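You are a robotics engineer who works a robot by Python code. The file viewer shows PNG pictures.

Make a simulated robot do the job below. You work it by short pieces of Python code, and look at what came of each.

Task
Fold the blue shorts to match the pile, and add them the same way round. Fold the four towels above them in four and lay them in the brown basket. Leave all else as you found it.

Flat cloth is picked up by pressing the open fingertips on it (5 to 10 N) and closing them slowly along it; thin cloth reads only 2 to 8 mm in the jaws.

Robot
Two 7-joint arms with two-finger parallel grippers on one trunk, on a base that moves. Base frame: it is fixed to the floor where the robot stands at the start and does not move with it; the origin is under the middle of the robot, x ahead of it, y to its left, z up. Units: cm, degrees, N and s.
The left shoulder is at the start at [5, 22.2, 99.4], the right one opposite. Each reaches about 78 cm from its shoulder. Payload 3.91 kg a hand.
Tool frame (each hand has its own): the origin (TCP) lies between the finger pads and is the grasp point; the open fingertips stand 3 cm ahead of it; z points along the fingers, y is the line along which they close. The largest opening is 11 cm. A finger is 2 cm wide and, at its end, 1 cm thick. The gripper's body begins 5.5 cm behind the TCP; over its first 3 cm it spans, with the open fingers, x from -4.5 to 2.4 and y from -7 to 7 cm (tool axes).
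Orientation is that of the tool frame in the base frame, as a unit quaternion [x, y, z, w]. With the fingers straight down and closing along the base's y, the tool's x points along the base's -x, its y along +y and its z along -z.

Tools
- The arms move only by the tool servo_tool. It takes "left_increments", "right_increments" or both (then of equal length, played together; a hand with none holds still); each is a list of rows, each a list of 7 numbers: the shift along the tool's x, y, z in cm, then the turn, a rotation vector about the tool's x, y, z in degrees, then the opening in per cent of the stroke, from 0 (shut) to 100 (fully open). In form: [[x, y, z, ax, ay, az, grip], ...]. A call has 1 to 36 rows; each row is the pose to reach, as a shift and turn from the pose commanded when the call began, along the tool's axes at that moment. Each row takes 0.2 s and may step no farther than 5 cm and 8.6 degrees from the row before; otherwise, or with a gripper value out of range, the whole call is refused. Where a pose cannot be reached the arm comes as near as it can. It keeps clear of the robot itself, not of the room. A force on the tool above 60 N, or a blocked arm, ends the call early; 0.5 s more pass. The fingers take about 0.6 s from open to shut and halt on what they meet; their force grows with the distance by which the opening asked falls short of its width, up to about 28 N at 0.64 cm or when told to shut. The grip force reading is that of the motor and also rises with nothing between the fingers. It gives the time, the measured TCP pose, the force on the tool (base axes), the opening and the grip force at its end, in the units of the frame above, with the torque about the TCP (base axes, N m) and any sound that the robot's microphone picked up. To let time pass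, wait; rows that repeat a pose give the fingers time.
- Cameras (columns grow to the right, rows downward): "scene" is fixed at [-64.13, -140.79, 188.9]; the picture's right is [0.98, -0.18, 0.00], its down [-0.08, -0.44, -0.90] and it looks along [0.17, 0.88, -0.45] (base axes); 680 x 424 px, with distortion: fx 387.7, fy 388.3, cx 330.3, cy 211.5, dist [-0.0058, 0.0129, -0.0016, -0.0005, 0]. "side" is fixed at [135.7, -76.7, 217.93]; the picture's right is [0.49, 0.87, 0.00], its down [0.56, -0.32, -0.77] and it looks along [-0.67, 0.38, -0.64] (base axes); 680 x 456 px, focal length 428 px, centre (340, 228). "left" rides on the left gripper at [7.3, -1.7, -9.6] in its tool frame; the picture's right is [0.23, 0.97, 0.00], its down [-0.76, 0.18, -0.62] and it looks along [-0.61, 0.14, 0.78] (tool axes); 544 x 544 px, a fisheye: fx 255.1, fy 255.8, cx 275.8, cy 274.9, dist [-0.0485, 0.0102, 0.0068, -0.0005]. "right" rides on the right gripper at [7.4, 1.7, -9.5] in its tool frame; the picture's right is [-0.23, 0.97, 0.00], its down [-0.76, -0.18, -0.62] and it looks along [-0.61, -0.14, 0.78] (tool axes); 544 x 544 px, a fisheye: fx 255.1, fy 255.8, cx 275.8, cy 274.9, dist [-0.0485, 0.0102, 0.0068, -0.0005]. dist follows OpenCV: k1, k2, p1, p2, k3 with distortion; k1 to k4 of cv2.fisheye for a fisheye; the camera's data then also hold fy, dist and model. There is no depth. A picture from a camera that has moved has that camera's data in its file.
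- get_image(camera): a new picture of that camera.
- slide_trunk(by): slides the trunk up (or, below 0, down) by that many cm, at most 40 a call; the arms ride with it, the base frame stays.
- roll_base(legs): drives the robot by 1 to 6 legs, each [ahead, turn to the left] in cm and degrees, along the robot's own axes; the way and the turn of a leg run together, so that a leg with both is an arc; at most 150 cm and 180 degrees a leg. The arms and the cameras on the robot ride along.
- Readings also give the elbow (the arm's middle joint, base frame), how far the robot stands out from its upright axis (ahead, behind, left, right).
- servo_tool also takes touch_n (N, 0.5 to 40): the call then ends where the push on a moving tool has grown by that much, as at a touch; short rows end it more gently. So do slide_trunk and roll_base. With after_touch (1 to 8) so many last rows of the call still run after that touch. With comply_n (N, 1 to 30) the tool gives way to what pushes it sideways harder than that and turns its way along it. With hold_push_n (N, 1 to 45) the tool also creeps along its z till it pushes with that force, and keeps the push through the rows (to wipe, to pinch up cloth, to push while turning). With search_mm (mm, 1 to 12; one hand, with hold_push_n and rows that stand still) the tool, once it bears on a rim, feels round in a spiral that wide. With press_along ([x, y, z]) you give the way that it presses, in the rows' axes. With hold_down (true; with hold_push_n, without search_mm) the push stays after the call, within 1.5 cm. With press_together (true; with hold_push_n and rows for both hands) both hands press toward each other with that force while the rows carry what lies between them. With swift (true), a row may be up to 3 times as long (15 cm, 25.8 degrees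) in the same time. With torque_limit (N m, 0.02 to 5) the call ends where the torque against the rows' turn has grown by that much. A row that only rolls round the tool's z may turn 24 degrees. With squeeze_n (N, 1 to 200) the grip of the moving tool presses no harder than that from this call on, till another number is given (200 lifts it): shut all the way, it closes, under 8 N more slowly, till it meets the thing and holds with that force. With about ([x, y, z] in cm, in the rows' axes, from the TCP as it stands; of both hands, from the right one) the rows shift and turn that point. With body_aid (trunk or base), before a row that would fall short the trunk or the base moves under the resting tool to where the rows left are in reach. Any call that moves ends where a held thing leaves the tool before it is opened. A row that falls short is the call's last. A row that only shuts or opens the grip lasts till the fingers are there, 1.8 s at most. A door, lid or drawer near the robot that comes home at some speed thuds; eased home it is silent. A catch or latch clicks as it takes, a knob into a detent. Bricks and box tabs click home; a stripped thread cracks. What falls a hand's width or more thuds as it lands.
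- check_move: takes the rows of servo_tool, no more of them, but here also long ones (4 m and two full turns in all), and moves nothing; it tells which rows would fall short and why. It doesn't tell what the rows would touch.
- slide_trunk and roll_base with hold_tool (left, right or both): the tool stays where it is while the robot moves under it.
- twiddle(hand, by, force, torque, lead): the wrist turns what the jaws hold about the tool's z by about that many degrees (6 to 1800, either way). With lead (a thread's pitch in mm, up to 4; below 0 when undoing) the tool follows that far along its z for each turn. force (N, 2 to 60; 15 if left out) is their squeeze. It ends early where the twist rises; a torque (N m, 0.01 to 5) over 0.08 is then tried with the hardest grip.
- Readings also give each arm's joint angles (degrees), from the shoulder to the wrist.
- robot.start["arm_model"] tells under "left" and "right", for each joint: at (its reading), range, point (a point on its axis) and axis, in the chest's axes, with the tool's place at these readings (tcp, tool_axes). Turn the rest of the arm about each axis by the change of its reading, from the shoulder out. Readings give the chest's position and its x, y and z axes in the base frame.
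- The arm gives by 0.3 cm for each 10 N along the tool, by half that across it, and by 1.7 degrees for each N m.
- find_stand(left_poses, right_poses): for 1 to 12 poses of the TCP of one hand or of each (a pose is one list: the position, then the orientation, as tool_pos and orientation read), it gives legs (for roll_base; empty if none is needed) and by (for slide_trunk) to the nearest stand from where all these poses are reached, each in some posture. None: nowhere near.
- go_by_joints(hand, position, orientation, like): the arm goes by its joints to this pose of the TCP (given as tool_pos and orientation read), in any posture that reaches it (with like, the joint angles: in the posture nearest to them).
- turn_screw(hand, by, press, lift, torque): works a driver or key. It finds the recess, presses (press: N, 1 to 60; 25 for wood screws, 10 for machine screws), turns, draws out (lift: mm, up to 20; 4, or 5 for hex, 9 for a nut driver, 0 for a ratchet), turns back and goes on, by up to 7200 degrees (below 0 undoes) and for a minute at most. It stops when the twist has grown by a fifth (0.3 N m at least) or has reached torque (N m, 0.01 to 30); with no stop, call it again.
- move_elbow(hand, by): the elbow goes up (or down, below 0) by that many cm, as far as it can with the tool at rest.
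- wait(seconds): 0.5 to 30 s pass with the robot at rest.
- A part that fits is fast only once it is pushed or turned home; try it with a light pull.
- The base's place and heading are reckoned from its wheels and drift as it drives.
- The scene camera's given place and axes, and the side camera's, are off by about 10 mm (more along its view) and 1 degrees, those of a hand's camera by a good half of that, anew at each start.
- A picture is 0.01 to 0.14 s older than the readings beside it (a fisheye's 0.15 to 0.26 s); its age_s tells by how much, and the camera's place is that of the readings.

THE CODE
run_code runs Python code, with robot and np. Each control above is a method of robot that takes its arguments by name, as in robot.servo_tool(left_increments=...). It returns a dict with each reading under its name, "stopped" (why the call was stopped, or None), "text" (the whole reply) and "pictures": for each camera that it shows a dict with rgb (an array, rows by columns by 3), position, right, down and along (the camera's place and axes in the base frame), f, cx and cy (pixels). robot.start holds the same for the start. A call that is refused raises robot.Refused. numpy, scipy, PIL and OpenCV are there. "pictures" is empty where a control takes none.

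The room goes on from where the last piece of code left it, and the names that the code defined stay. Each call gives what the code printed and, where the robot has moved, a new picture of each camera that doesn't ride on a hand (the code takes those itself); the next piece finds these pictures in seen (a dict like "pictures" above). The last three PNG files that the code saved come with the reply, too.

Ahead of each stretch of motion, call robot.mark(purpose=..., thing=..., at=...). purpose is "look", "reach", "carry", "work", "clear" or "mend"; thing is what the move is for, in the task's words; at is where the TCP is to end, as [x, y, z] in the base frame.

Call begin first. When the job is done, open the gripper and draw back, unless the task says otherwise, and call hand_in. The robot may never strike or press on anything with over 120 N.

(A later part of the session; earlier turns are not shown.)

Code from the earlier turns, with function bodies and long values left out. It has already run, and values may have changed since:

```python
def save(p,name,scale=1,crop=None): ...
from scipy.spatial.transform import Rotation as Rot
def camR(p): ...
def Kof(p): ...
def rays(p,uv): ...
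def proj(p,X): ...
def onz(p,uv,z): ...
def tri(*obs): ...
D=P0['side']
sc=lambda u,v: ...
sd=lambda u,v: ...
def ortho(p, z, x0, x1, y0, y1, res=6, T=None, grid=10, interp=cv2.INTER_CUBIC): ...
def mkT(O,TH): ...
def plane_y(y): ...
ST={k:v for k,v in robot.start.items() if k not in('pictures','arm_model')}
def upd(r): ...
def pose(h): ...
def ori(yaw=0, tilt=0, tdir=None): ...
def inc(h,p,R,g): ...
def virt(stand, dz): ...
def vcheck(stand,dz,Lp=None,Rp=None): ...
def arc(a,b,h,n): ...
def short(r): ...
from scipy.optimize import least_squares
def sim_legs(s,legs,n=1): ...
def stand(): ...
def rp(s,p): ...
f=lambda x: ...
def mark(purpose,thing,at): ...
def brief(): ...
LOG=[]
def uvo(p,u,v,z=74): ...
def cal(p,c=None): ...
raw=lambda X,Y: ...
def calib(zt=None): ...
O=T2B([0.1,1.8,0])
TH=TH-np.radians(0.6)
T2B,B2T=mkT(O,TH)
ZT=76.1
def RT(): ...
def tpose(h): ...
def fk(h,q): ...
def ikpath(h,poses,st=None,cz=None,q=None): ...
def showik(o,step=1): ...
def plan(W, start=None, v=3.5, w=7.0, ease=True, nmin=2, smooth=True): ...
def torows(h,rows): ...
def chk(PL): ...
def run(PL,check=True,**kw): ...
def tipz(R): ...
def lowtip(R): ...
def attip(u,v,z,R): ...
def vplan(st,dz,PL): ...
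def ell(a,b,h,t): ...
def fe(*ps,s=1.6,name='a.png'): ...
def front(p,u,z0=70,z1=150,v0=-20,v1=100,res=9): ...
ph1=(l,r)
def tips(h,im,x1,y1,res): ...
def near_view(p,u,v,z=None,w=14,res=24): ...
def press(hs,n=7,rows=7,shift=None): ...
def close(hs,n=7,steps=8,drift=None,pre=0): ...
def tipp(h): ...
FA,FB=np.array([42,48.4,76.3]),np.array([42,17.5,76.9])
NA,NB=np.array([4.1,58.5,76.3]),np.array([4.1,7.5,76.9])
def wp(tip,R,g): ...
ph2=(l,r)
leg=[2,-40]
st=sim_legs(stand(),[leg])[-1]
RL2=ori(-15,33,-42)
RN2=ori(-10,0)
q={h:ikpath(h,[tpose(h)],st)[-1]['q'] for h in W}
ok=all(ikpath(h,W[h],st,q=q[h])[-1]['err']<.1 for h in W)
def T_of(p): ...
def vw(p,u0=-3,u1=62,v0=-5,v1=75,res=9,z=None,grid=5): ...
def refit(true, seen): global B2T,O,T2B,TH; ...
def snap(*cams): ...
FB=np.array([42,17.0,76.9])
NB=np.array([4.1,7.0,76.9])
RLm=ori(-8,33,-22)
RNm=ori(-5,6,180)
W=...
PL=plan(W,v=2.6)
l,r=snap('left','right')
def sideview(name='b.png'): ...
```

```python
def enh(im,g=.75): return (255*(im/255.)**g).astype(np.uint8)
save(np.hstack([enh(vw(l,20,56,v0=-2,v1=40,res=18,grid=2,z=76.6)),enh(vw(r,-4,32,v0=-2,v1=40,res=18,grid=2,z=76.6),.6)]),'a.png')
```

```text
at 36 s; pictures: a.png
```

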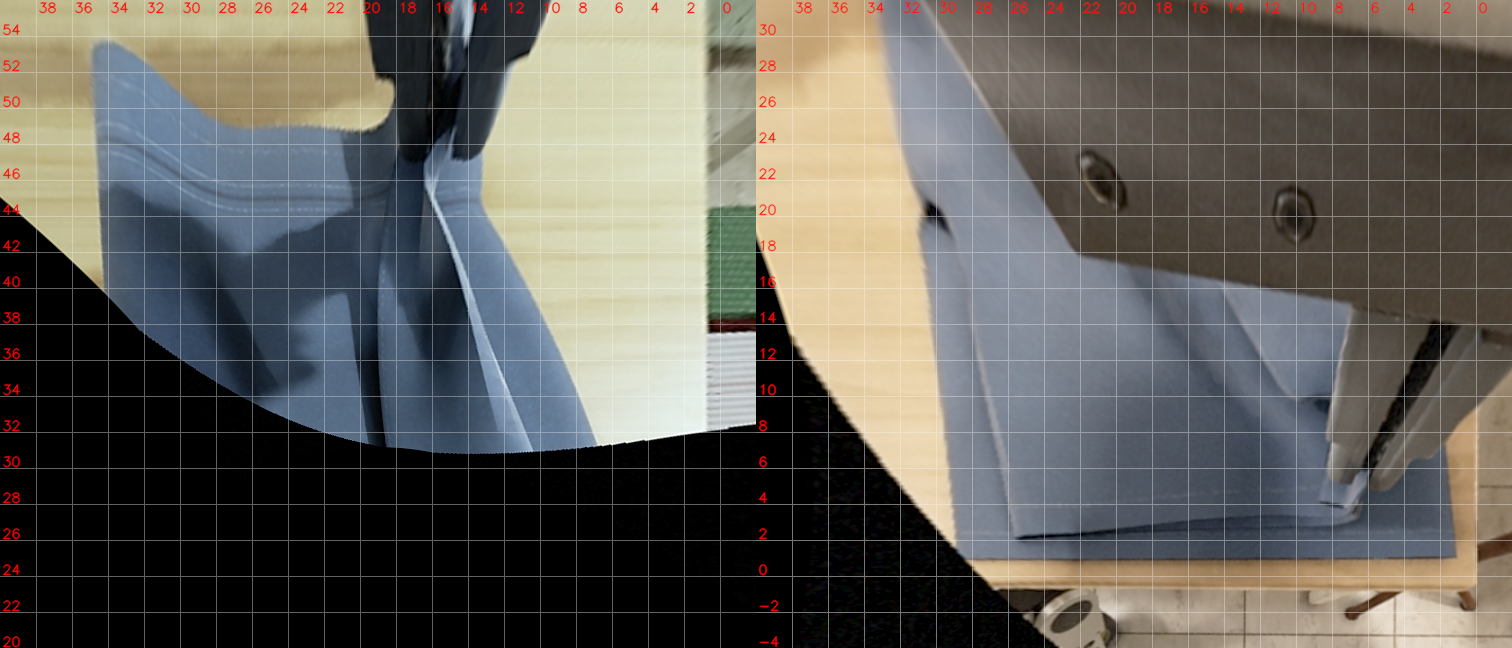

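```python
RL3=ori(-10,30,-25)
mark('work','blue shorts',[41.5,18,80])
PL=plan({'left':[wp([42,17.8,77.4],RL3,0)],'right':[wp([3.7,8.6,77.2],RN2,0)]},v=1.5); run(PL)
mark('clear','blue shorts',[36,17,92])
PL=plan({'left':[wp([42,15.2,77.5],RL3,50),wp([41.5,13.5,80],RL3,55),wp([35,17,89],ori(-10,22,-25),50)],
         'right':[wp([3.7,6.0,77.3],RN2,50),wp([3.7,4.6,80],RN2,55),wp([8,9,91],RN2,50)]},v=2.2,nmin=10); print(len(PL['left'])); run(PL); brief()
l,r=snap('left','right'); fe(l,r); sv=sideview()
```

```text
["left joints allow a turn about the tool's z of: [250.0, -100.0]", "right joints allow a turn about the tool's z of: [320.0, -20.0]"]
10
["left joints allow a turn about the tool's z of: [250.0, -90.0]", "right joints allow a turn about the tool's z of: [320.0, -20.0]"]
L tcp [34.91 17.36 92.1 ] F [0.4, -0.6, -1.3] open 5.64 gf 0.1 elbow [ 25.83  49.17 110.6 ] q [92.9, 16.9, -94.4, 65.0, 73.7, -78.4, 81.2]
R tcp [ 8.    8.93 93.86] F [1.2, 0.8, -1.6] open 5.64 gf 0.1 elbow [-19.78   1.45 111.4 ] q [94.8, 33.5, -89.8, 93.3, -85.7, 92.8, -150.8]
t 40.0 stand [-18.85  49.59 -40.86] chest z 109.25 stopped None
at 40 s; pictures: scene, side, a.png, b.png
```

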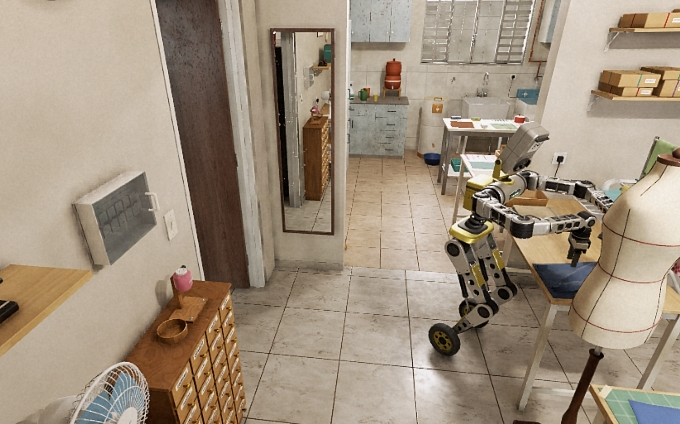

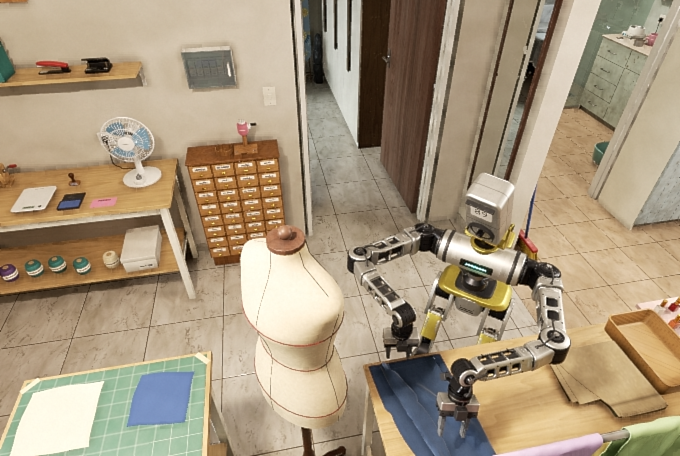

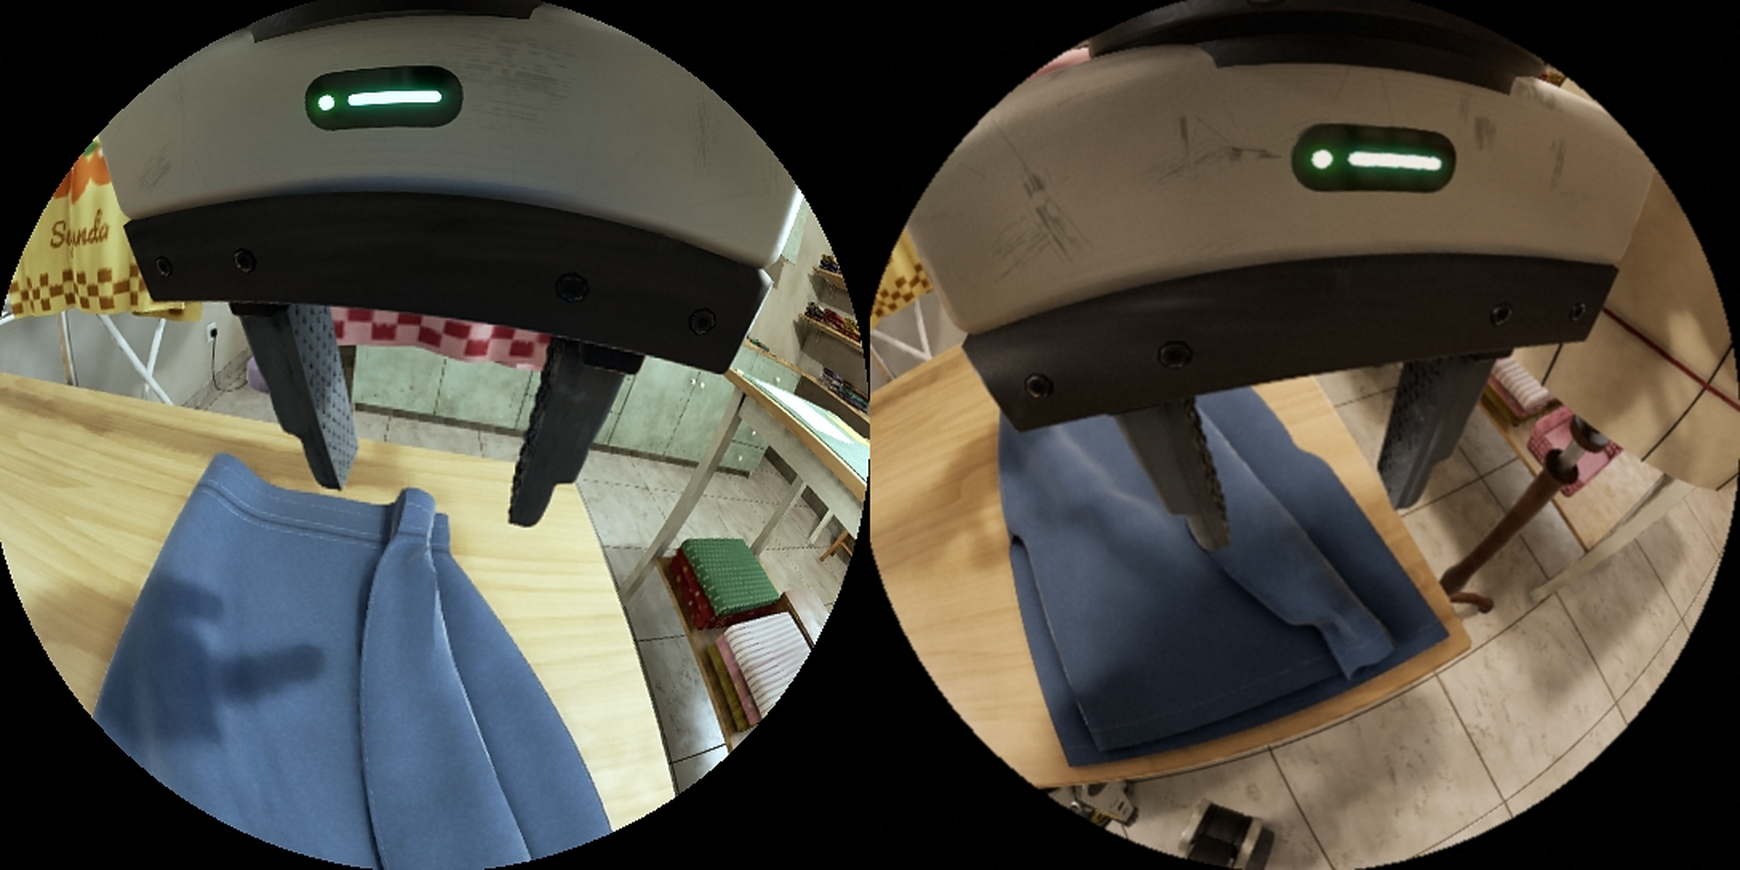

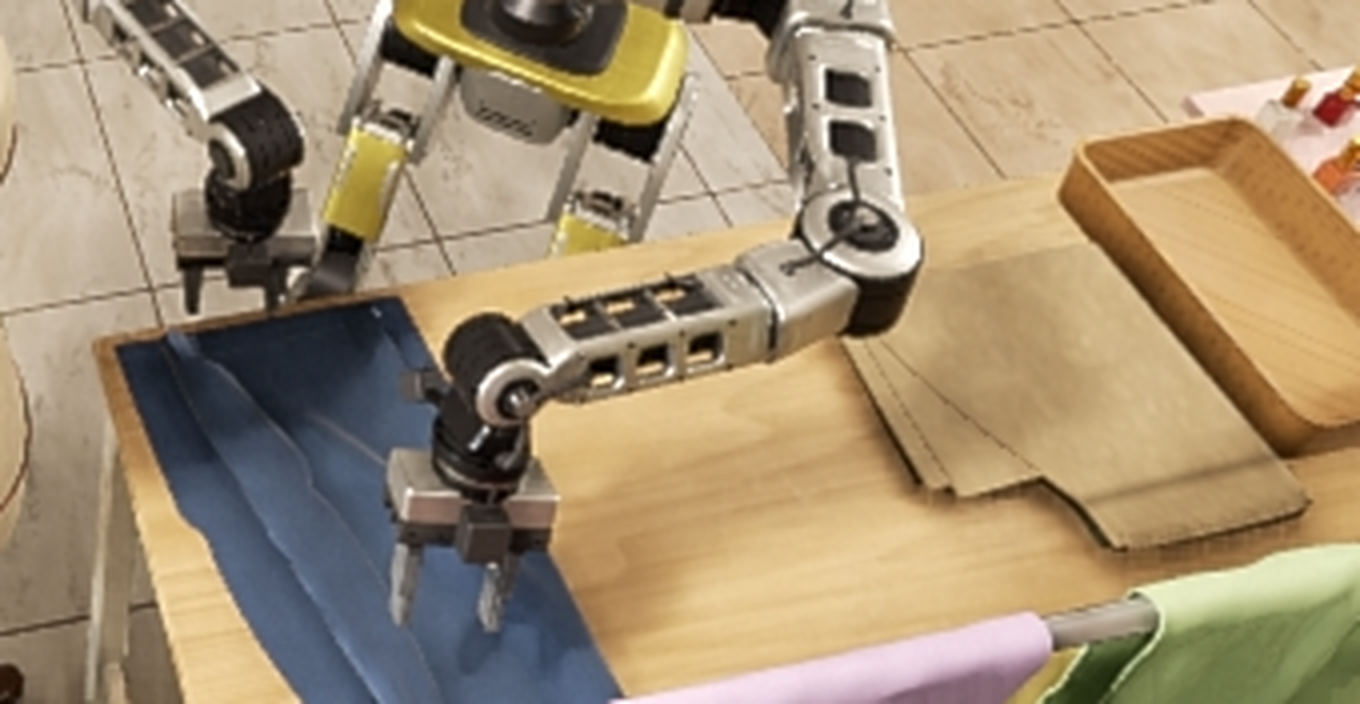

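```python
save(np.hstack([enh(vw(l,16,56,v0=-2,v1=40,res=18,grid=2,z=77)),enh(vw(r,-4,36,v0=-2,v1=40,res=18,grid=2,z=77),.6)]),'a.png')
# calibrate side camera against table-frame points seen at the start
D0=D
pts=[((0,0),sd(97,340)),((1.0,0.8),sd(117,341)),((1.0,29.3),sd(398,296)),((1.1,36.1),sd(470,284)),((1.1,64.3),sd(736,235)),((19.9,32.6),sd(515,472)),((19.8,61.2),sd(814,410)),((19.8,4.0),sd(202,535))]
X=np.array([[*a,ZT] for a,b in pts]+[[37.6,78.4,77.9],[30.0,66.4,77.3],[10.3,98.0,77.9]]); U=np.array([b for a,b in pts]+[sd(1117,548),sd(928,490),sd(1090,243)])
Tb0=mkT(*ph1[0]['T'])
def camT(p,T):  # camera re-expressed in table frame
    q=dict(p); Rz=Rot.from_euler('z',-T[1]); q['position']=Rz.apply(p['position']-T[0])
    for k in('right','down','along'): q[k]=Rz.apply(p[k])
    q['cam']=None; return q
Dt=camT(D0,ph1[0]['T'])
def adj(p,x):
    q=dict(p); q['position']=p['position']+x[:3]; dR=Rot.from_rotvec(np.radians(x[3:]))
    for k in('right','down','along'): q[k]=dR.apply(p[k])
    return q
s=least_squares(lambda x:np.r_[((proj(adj(Dt,x),X)-U)/.6).ravel(),x[:3]/1.5,x[3:]/1.],np.zeros(6)); print(s.x,(proj(adj(Dt,s.x),X)-U).round(1).tolist())
SIDE=adj(Dt,s.x)
def sview(p=None,u0=-3,u1=48,v0=-5,v1=125,res=11,z=None,grid=5):
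    p=p or snap('side'); q=dict(SIDE); q['rgb']=p['rgb']; return ortho(q,ZT if z is None else z,u0,u1,v0,v1,res=res,grid=grid)
save(enh(sview(sv,v1=45,res=16,z=77,grid=2),.65),'b.png')
```

```text
[-0.69 -1.8   0.09  0.46  0.42 -1.47] [[1.3, -0.1], [-1.0, 1.6], [0.3, -0.3], [-1.1, -0.2], [-1.5, -0.1], [0.2, -0.8], [-1.7, -0.4], [0.7, -1.0], [-0.2, 0.0], [0.9, 1.3], [1.8, -0.1]]
at 40 s; pictures: a.png, b.png
```

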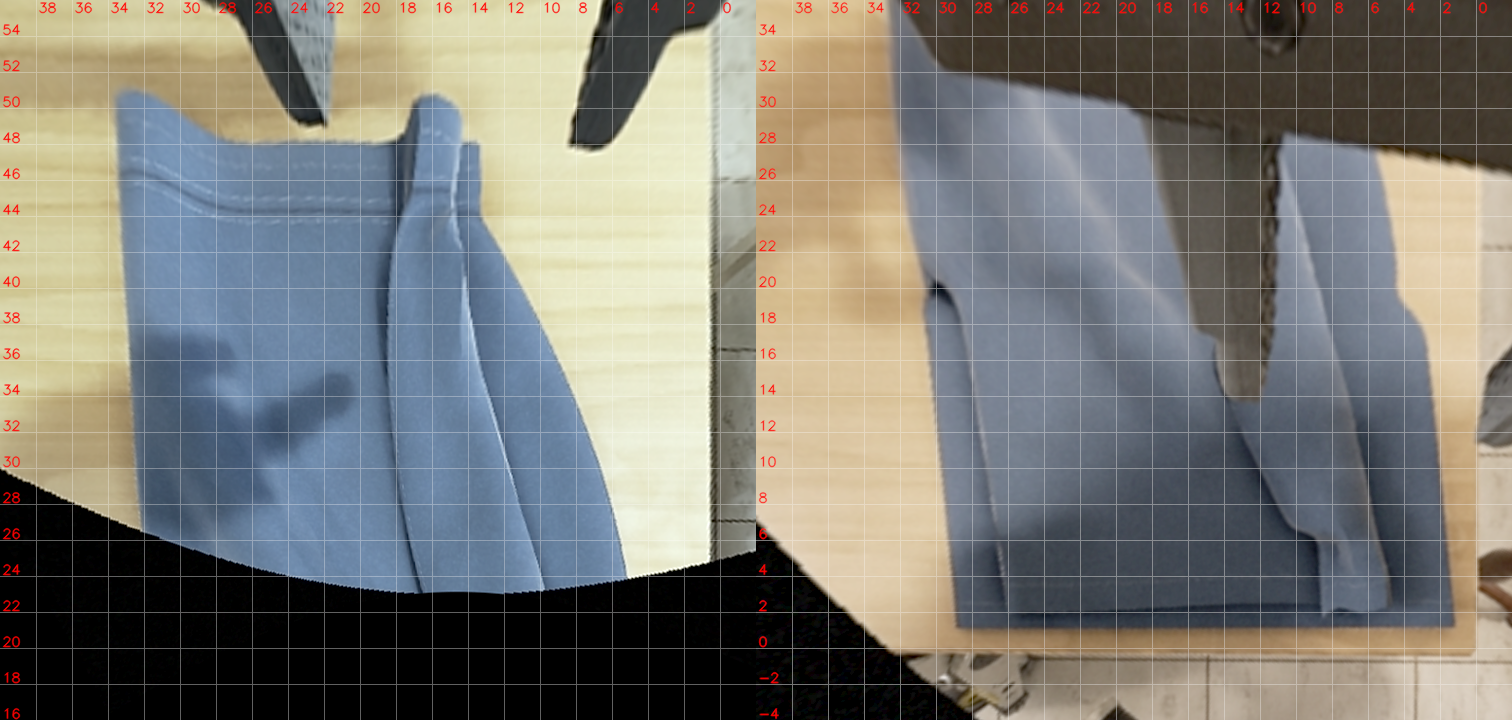

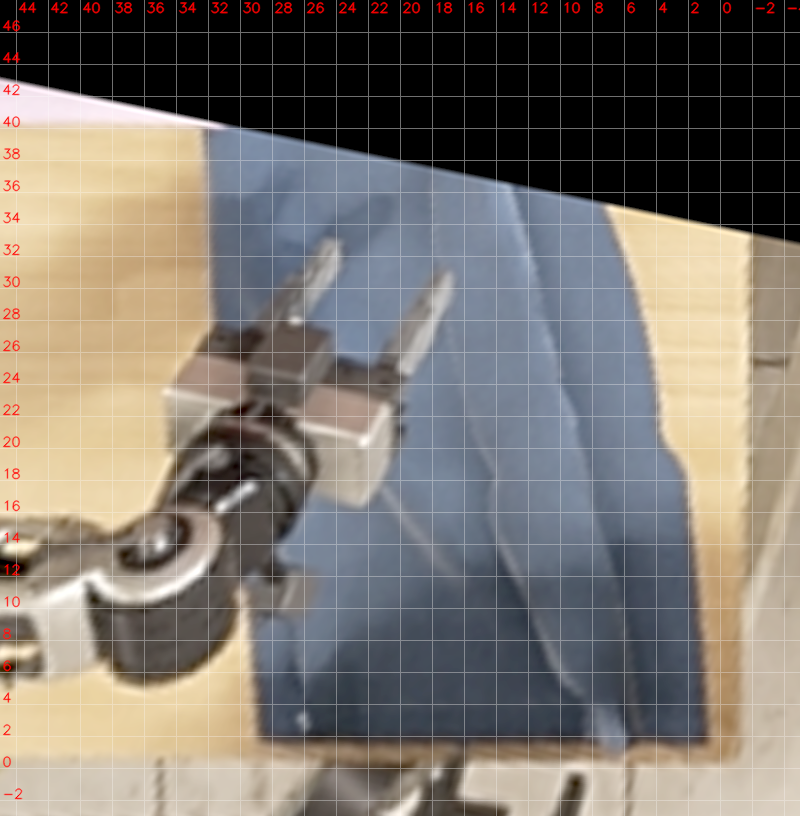

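```python
RS_L=ori(-62,0); RS_R=ori(-72,0)
ZS=77.15
W={'left':[wp([33,23,83],ori(-50,5),100),wp([33,23.2,ZS],RS_L,100)],'right':[wp([12,15,83],ori(-58,0),100),wp([12.5,15.8,ZS],RS_R,100)]}
W2={'left':[wp([33,15,ZS],ori(-62,7),100),wp([33,5.5,ZS],ori(-62,29),100)],'right':[wp([12.5,8,ZS],RS_R,100),wp([12.5,0,ZS],RS_R,100)]}
allp={h:W[h]+W2[h] for h in W}; print(chk(allp))
for h in allp: showik(ikpath(h,allp[h]))
if chk(allp)=='ok':
    mark('mend','blue shorts',W['left'][-1][0]); PL=plan(W); print(len(PL['left'])); run(PL); brief()
    l,r=snap('left','right'); l['rgb']=enh(l['rgb']); r['rgb']=enh(r['rgb'],.65); fe(l,r)
```

```text
ok
[ 87  23 -93  65  87 -81  34] err 0.0 elbow [ 27.  52. 108.] wrist [ 32.  24. 105.]
[ 81  20 -95  58  87 -79  18] err 0.0 elbow [ 26.  51. 105.] wrist [33. 23. 99.]
[ 80   0 -93  28  87 -73   7] err 0.0 elbow [ 20.  42. 104.] wrist [32. 17. 99.]
[ 78  -7 -94  23  81 -50  12] err 0.0 elbow [ 18.  40. 103.] wrist [28. 14. 97.]
[ 87  22 -95  90 -92  85 -95] err 0.0 elbow [-14.   4. 108.] wrist [ 12.  15. 105.]
[ 82  20 -98  87 -97  79 -81] err 0.0 elbow [-14.   5. 105.] wrist [12. 16. 99.]
[ 82  24 -97  77 -95  79 -95] err 0.0 elbow [-15.   4. 105.] wrist [12.  8. 99.]
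[  82   24  -96   61  -92   78 -111] err 0.0 elbow [-16.   4. 105.] wrist [12. -0. 99.]
10
["left joints allow a turn about the tool's z of: [190.0, -150.0]", "right joints allow a turn about the tool's z of: [270.0, -90.0]"]
L tcp [32.96 23.2  80.11] F [0.6, 0.9, 1.0] open 11.0 gf 0.2 elbow [ 26.13  50.67 104.6 ] q [80.6, 19.5, -94.1, 57.9, 86.3, -79.4, 17.8]
R tcp [12.51 15.87 80.13] F [1.3, 0.8, -0.6] open 10.74 gf 0.2 elbow [-13.47   4.84 105.3 ] q [82.1, 19.4, -98.8, 86.1, -96.8, 78.3, -80.9]
t 42.5 stand [-18.85  49.59 -40.86] chest z 109.49 stopped None
at 42 s; pictures: scene, side, a.png
```

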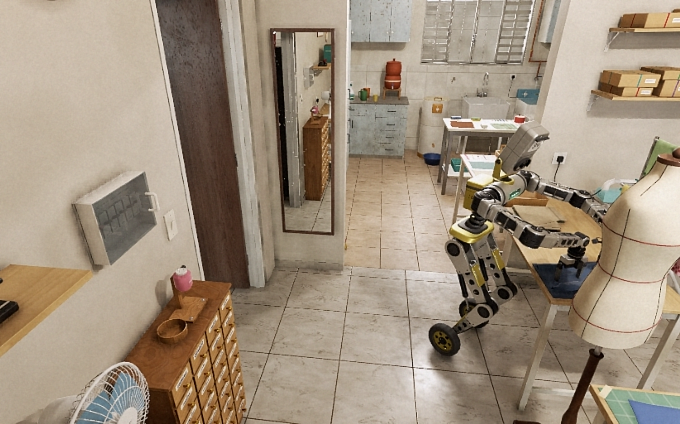

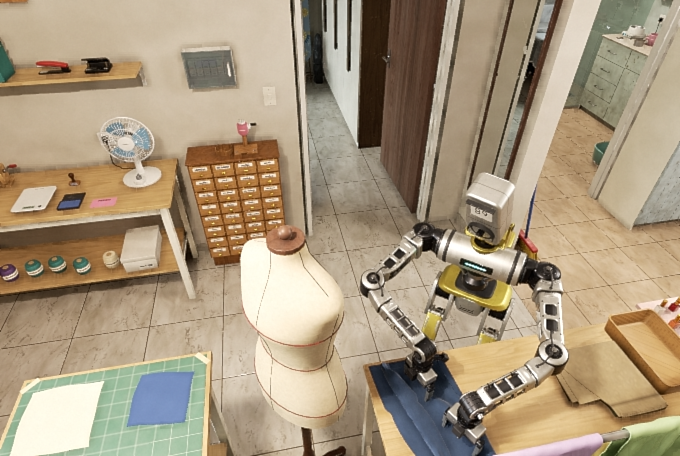

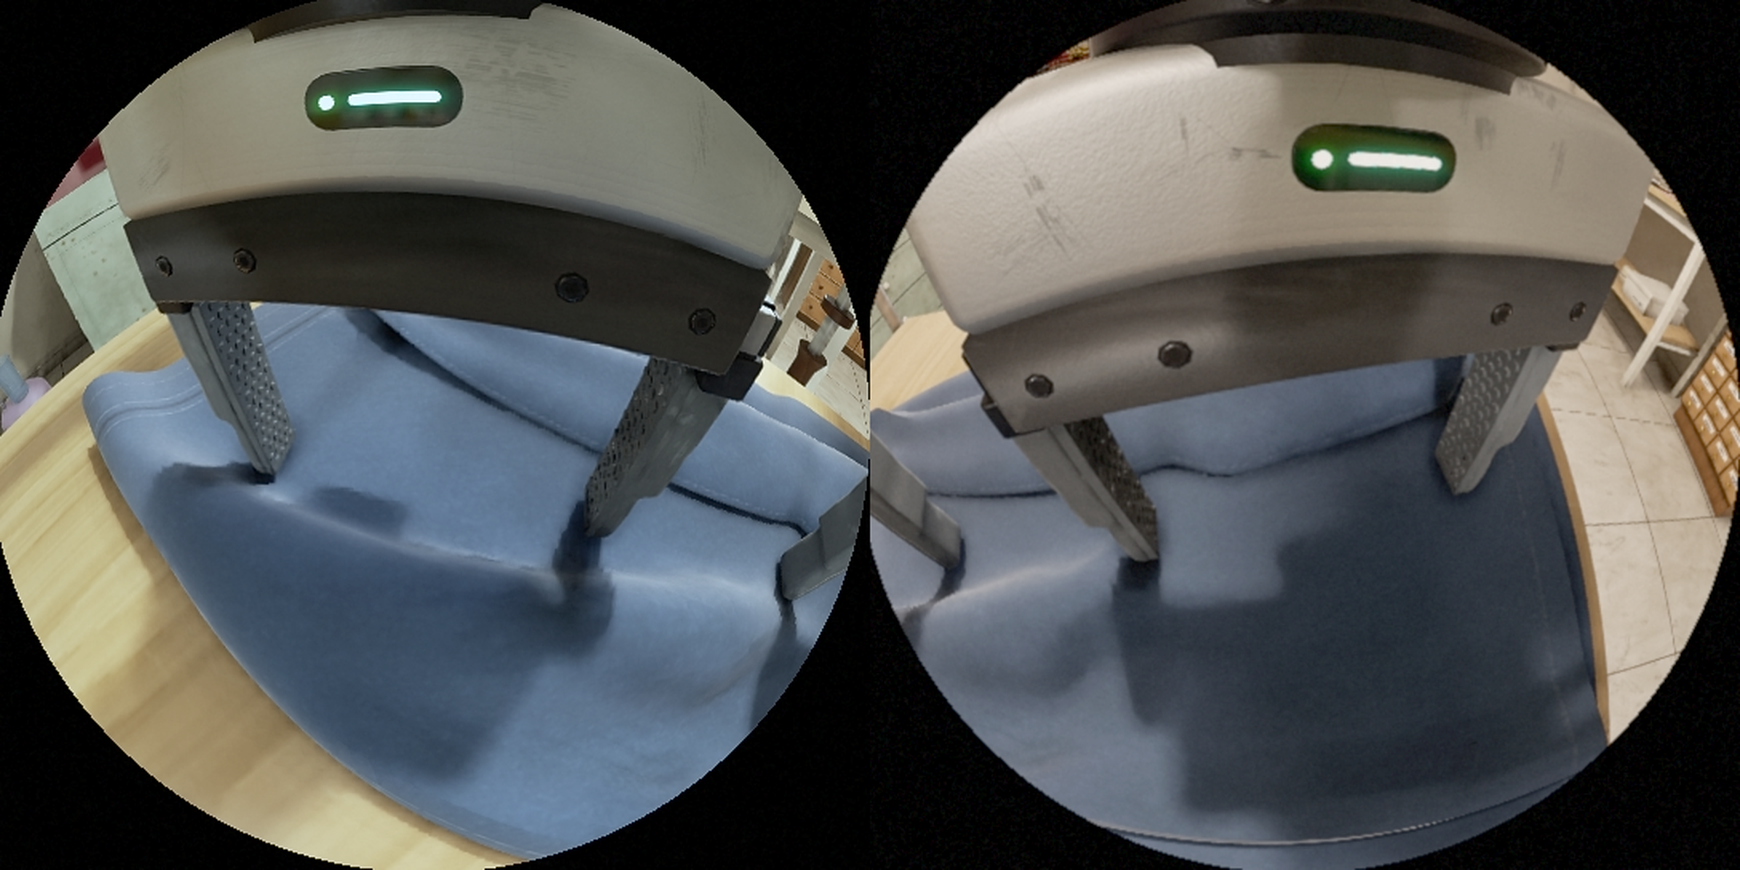

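```python
save(np.hstack([vw(l,14,50,v0=4,v1=36,res=20,grid=2,z=77),vw(r,-2,34,v0=0,v1=32,res=20,grid=2,z=77)]),'a.png')
print(B2T(cal(l)['position']),B2T(cal(r)['position']))
```

```text
[28.17 28.79 89.18] [12.31 22.55 89.9 ]
at 42 s; pictures: a.png
```

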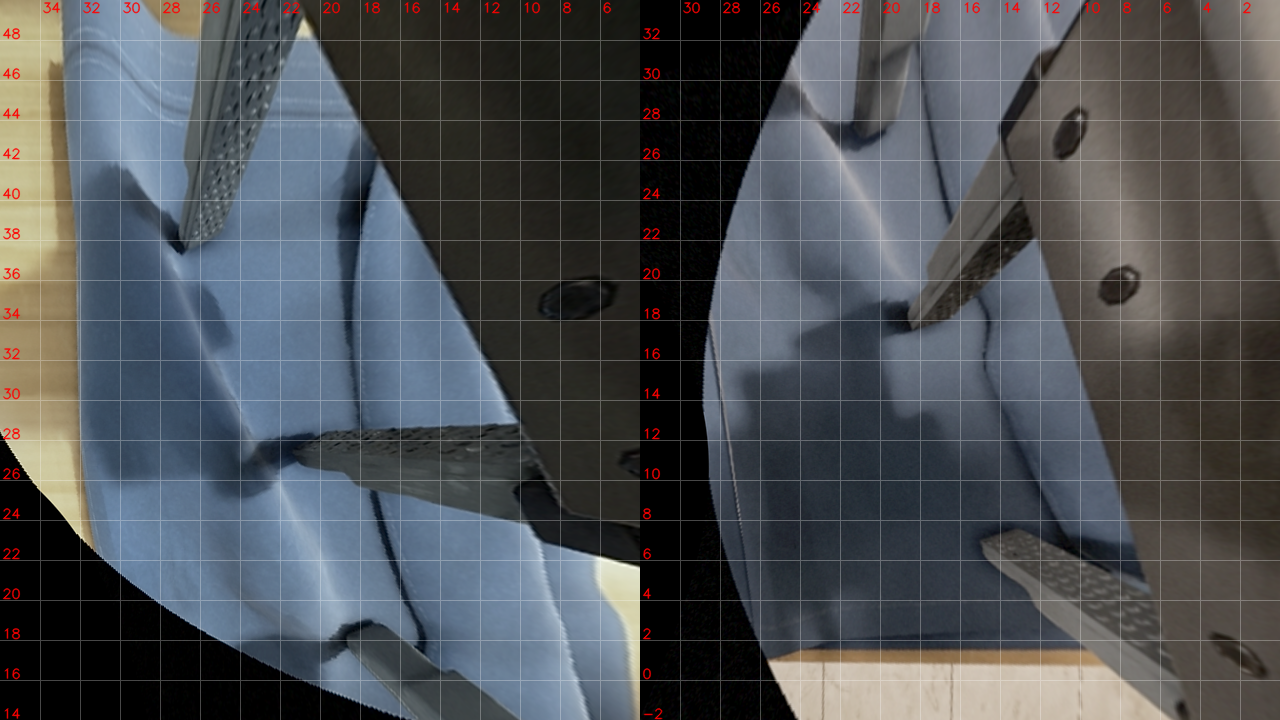

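```python
ZS=76.85
W={'left':[wp([33,21,ZS],RS_L,100),wp([33,14,ZS],ori(-62,7),100)],'right':[wp([12.5,14.5,ZS],RS_R,100),wp([12.5,7.5,ZS],RS_R,100)]}
mark('mend','blue shorts',W['left'][-1][0]); PL=plan(W,v=1.3); print(len(PL['left'])); run(PL); brief(); print(tipp('left'),tipp('right'))
def look(g=.7,side=True):
    global l,r,sv
    l,r=snap('left','right'); save(enh(np.hstack([l['rgb'][::-1,::-1],r['rgb'][::-1,::-1]]),g),'a.png',1.6)
    if side: sv=snap('side'); save(enh(sv['rgb'],.8),'b.png',4,(340,280,680,456))
look()
```

```text
9
["left joints allow a turn about the tool's z of: [170.0, -170.0]", "right joints allow a turn about the tool's z of: [270.0, -70.0]"]
L tcp [33.22 13.54 80.02] F [1.1, 2.8, -0.6] open 11.0 gf 0.0 elbow [ 17.26  39.73 104.  ] q [79.2, -7.8, -89.9, 13.3, 85.9, -73.0, 0.7]
R tcp [12.56  7.43 79.88] F [-0.3, 0.7, -0.8] open 10.74 gf 0.0 elbow [-15.45   3.58 105.3 ] q [81.9, 24.1, -97.7, 75.8, -94.6, 77.0, -96.2]
t 44.8 stand [-18.85  49.6  -40.86] chest z 109.49 stopped None
[32.95 14.05 76.93] [12.58  7.43 76.88]
at 45 s; pictures: scene, side, a.png, b.png
```

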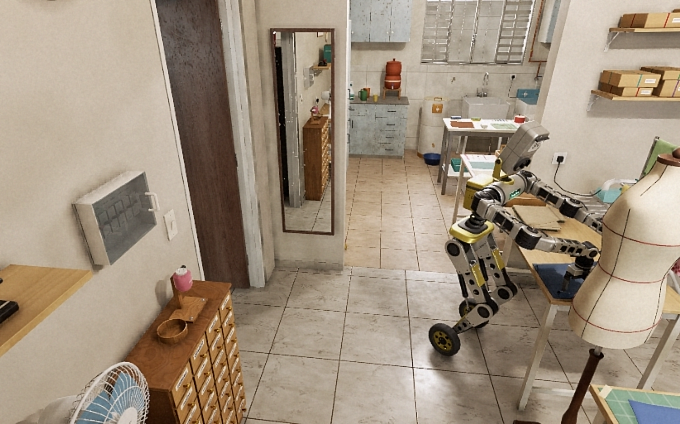

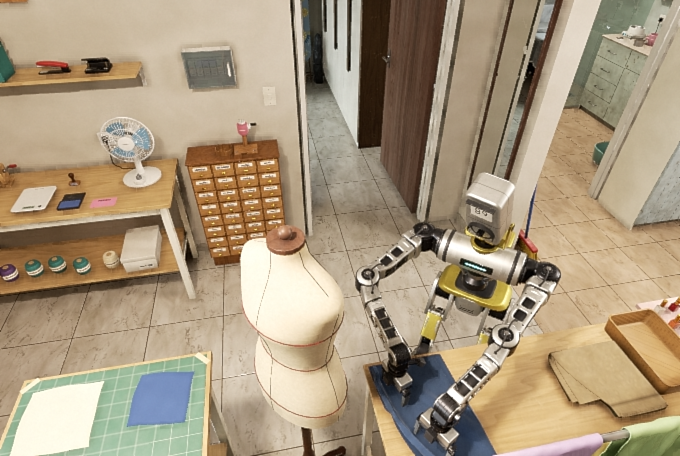

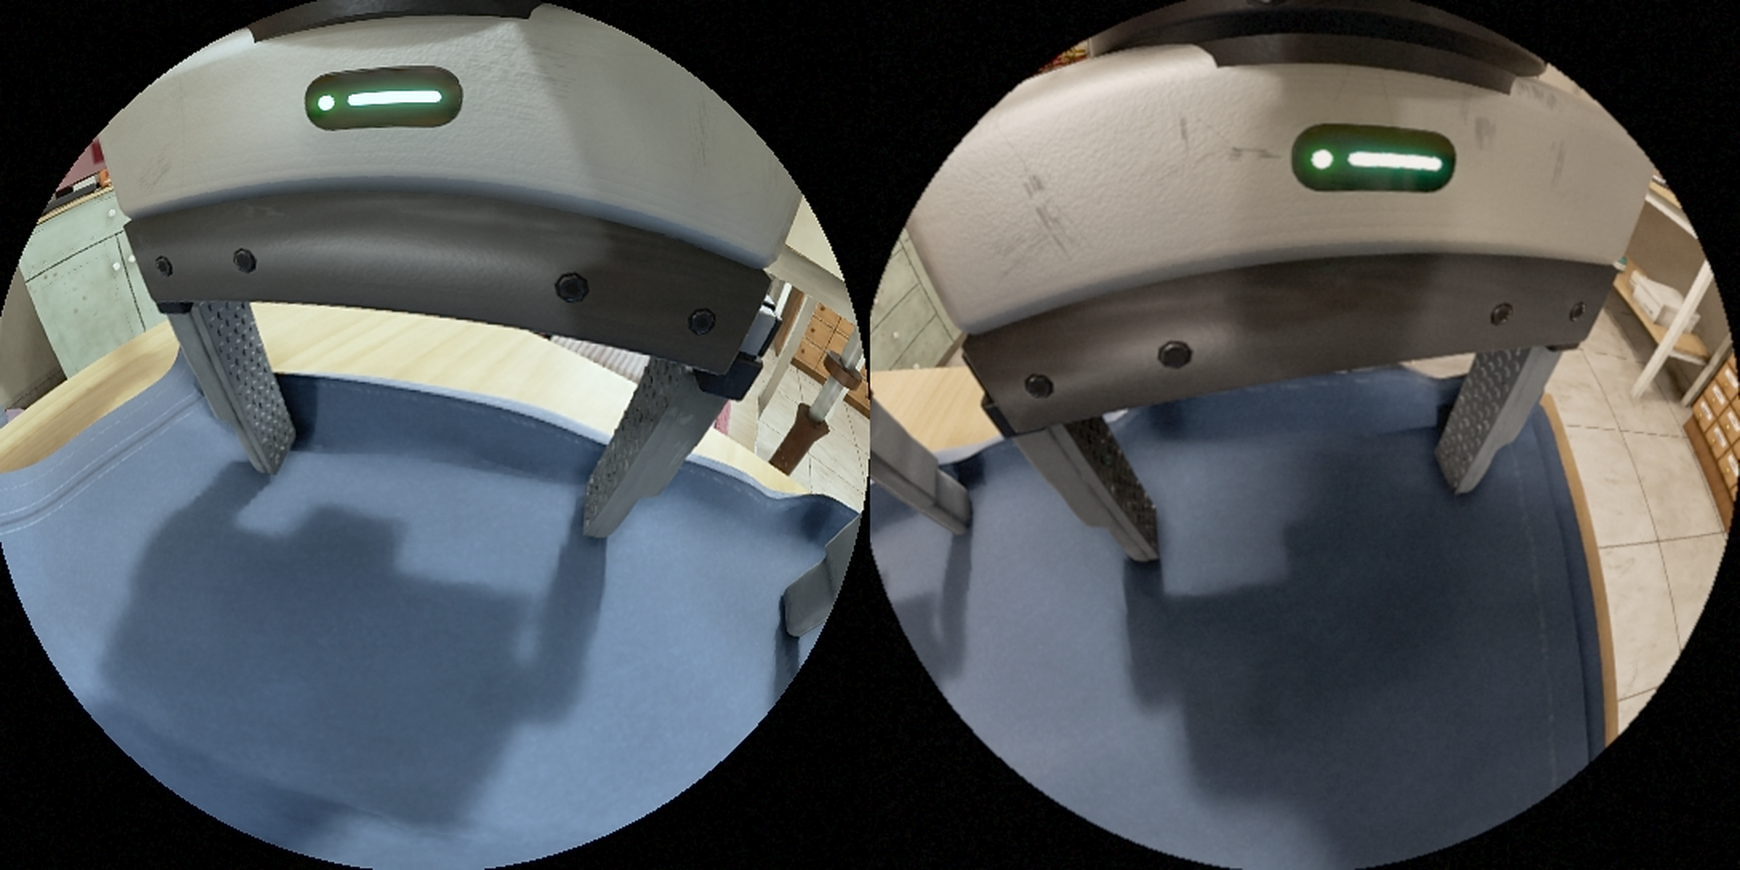

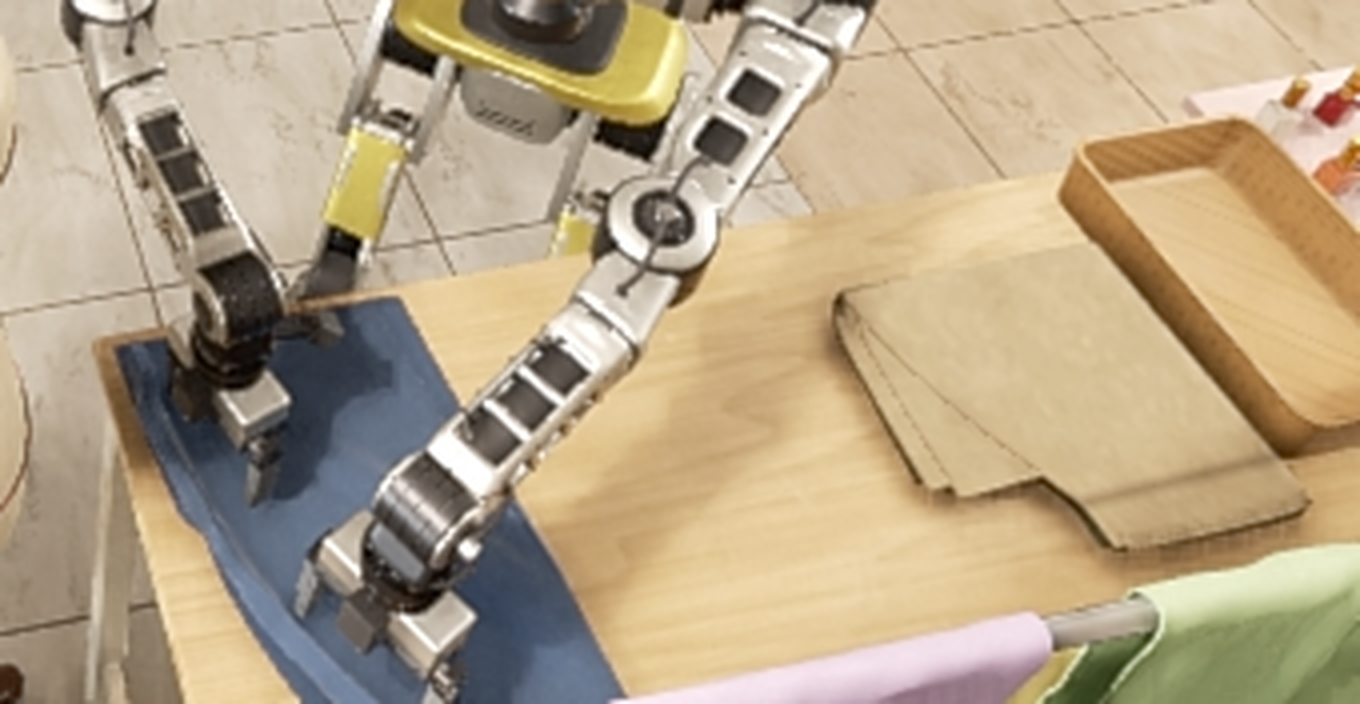

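```python
ZS=77.1
W={'left':[wp([33,10,ZS],ori(-62,20),100),wp([33,6.5,ZS+.1],ori(-62,31),100),wp([32,6,80],ori(-60,31),100),wp([27,17,90],ori(-62,10),70)],
   'right':[wp([12.5,4,ZS],RS_R,100),wp([12.5,1.0,ZS+.1],RS_R,100),wp([12.5,1.0,80],RS_R,100),wp([9,6,91],RS_R,70)]}
PL=plan(W,v=2.); print(len(PL['left'])); mark('mend','blue shorts',W['left'][1][0]); run(PL); brief(); look()
save(np.hstack([enh(vw(l,14,54,v0=-4,v1=38,res=18,grid=2,z=76.7)),enh(vw(r,-4,36,v0=-4,v1=38,res=18,grid=2,z=76.7),.6)]),'c.png')
```

```text
14
["left joints allow a turn about the tool's z of: [200.0, -140.0]", "right joints allow a turn about the tool's z of: [270.0, -70.0]"]
L tcp [27.23 16.64 93.13] F [-0.5, -1.2, 0.0] open 7.7 gf 0.1 elbow [ 25.44  48.5  111.5 ] q [93.6, 15.3, -91.9, 68.0, 88.2, -81.7, 31.9]
R tcp [ 9.02  5.98 93.94] F [0.8, -0.2, -1.1] open 7.64 gf 0.1 elbow [-19.5    1.55 111.9 ] q [94.9, 32.8, -91.1, 86.4, -85.8, 91.9, -95.4]
t 48.0 stand [-18.85  49.59 -40.86] chest z 109.72 stopped None
at 48 s; pictures: scene, side, a.png, b.png, c.png
```

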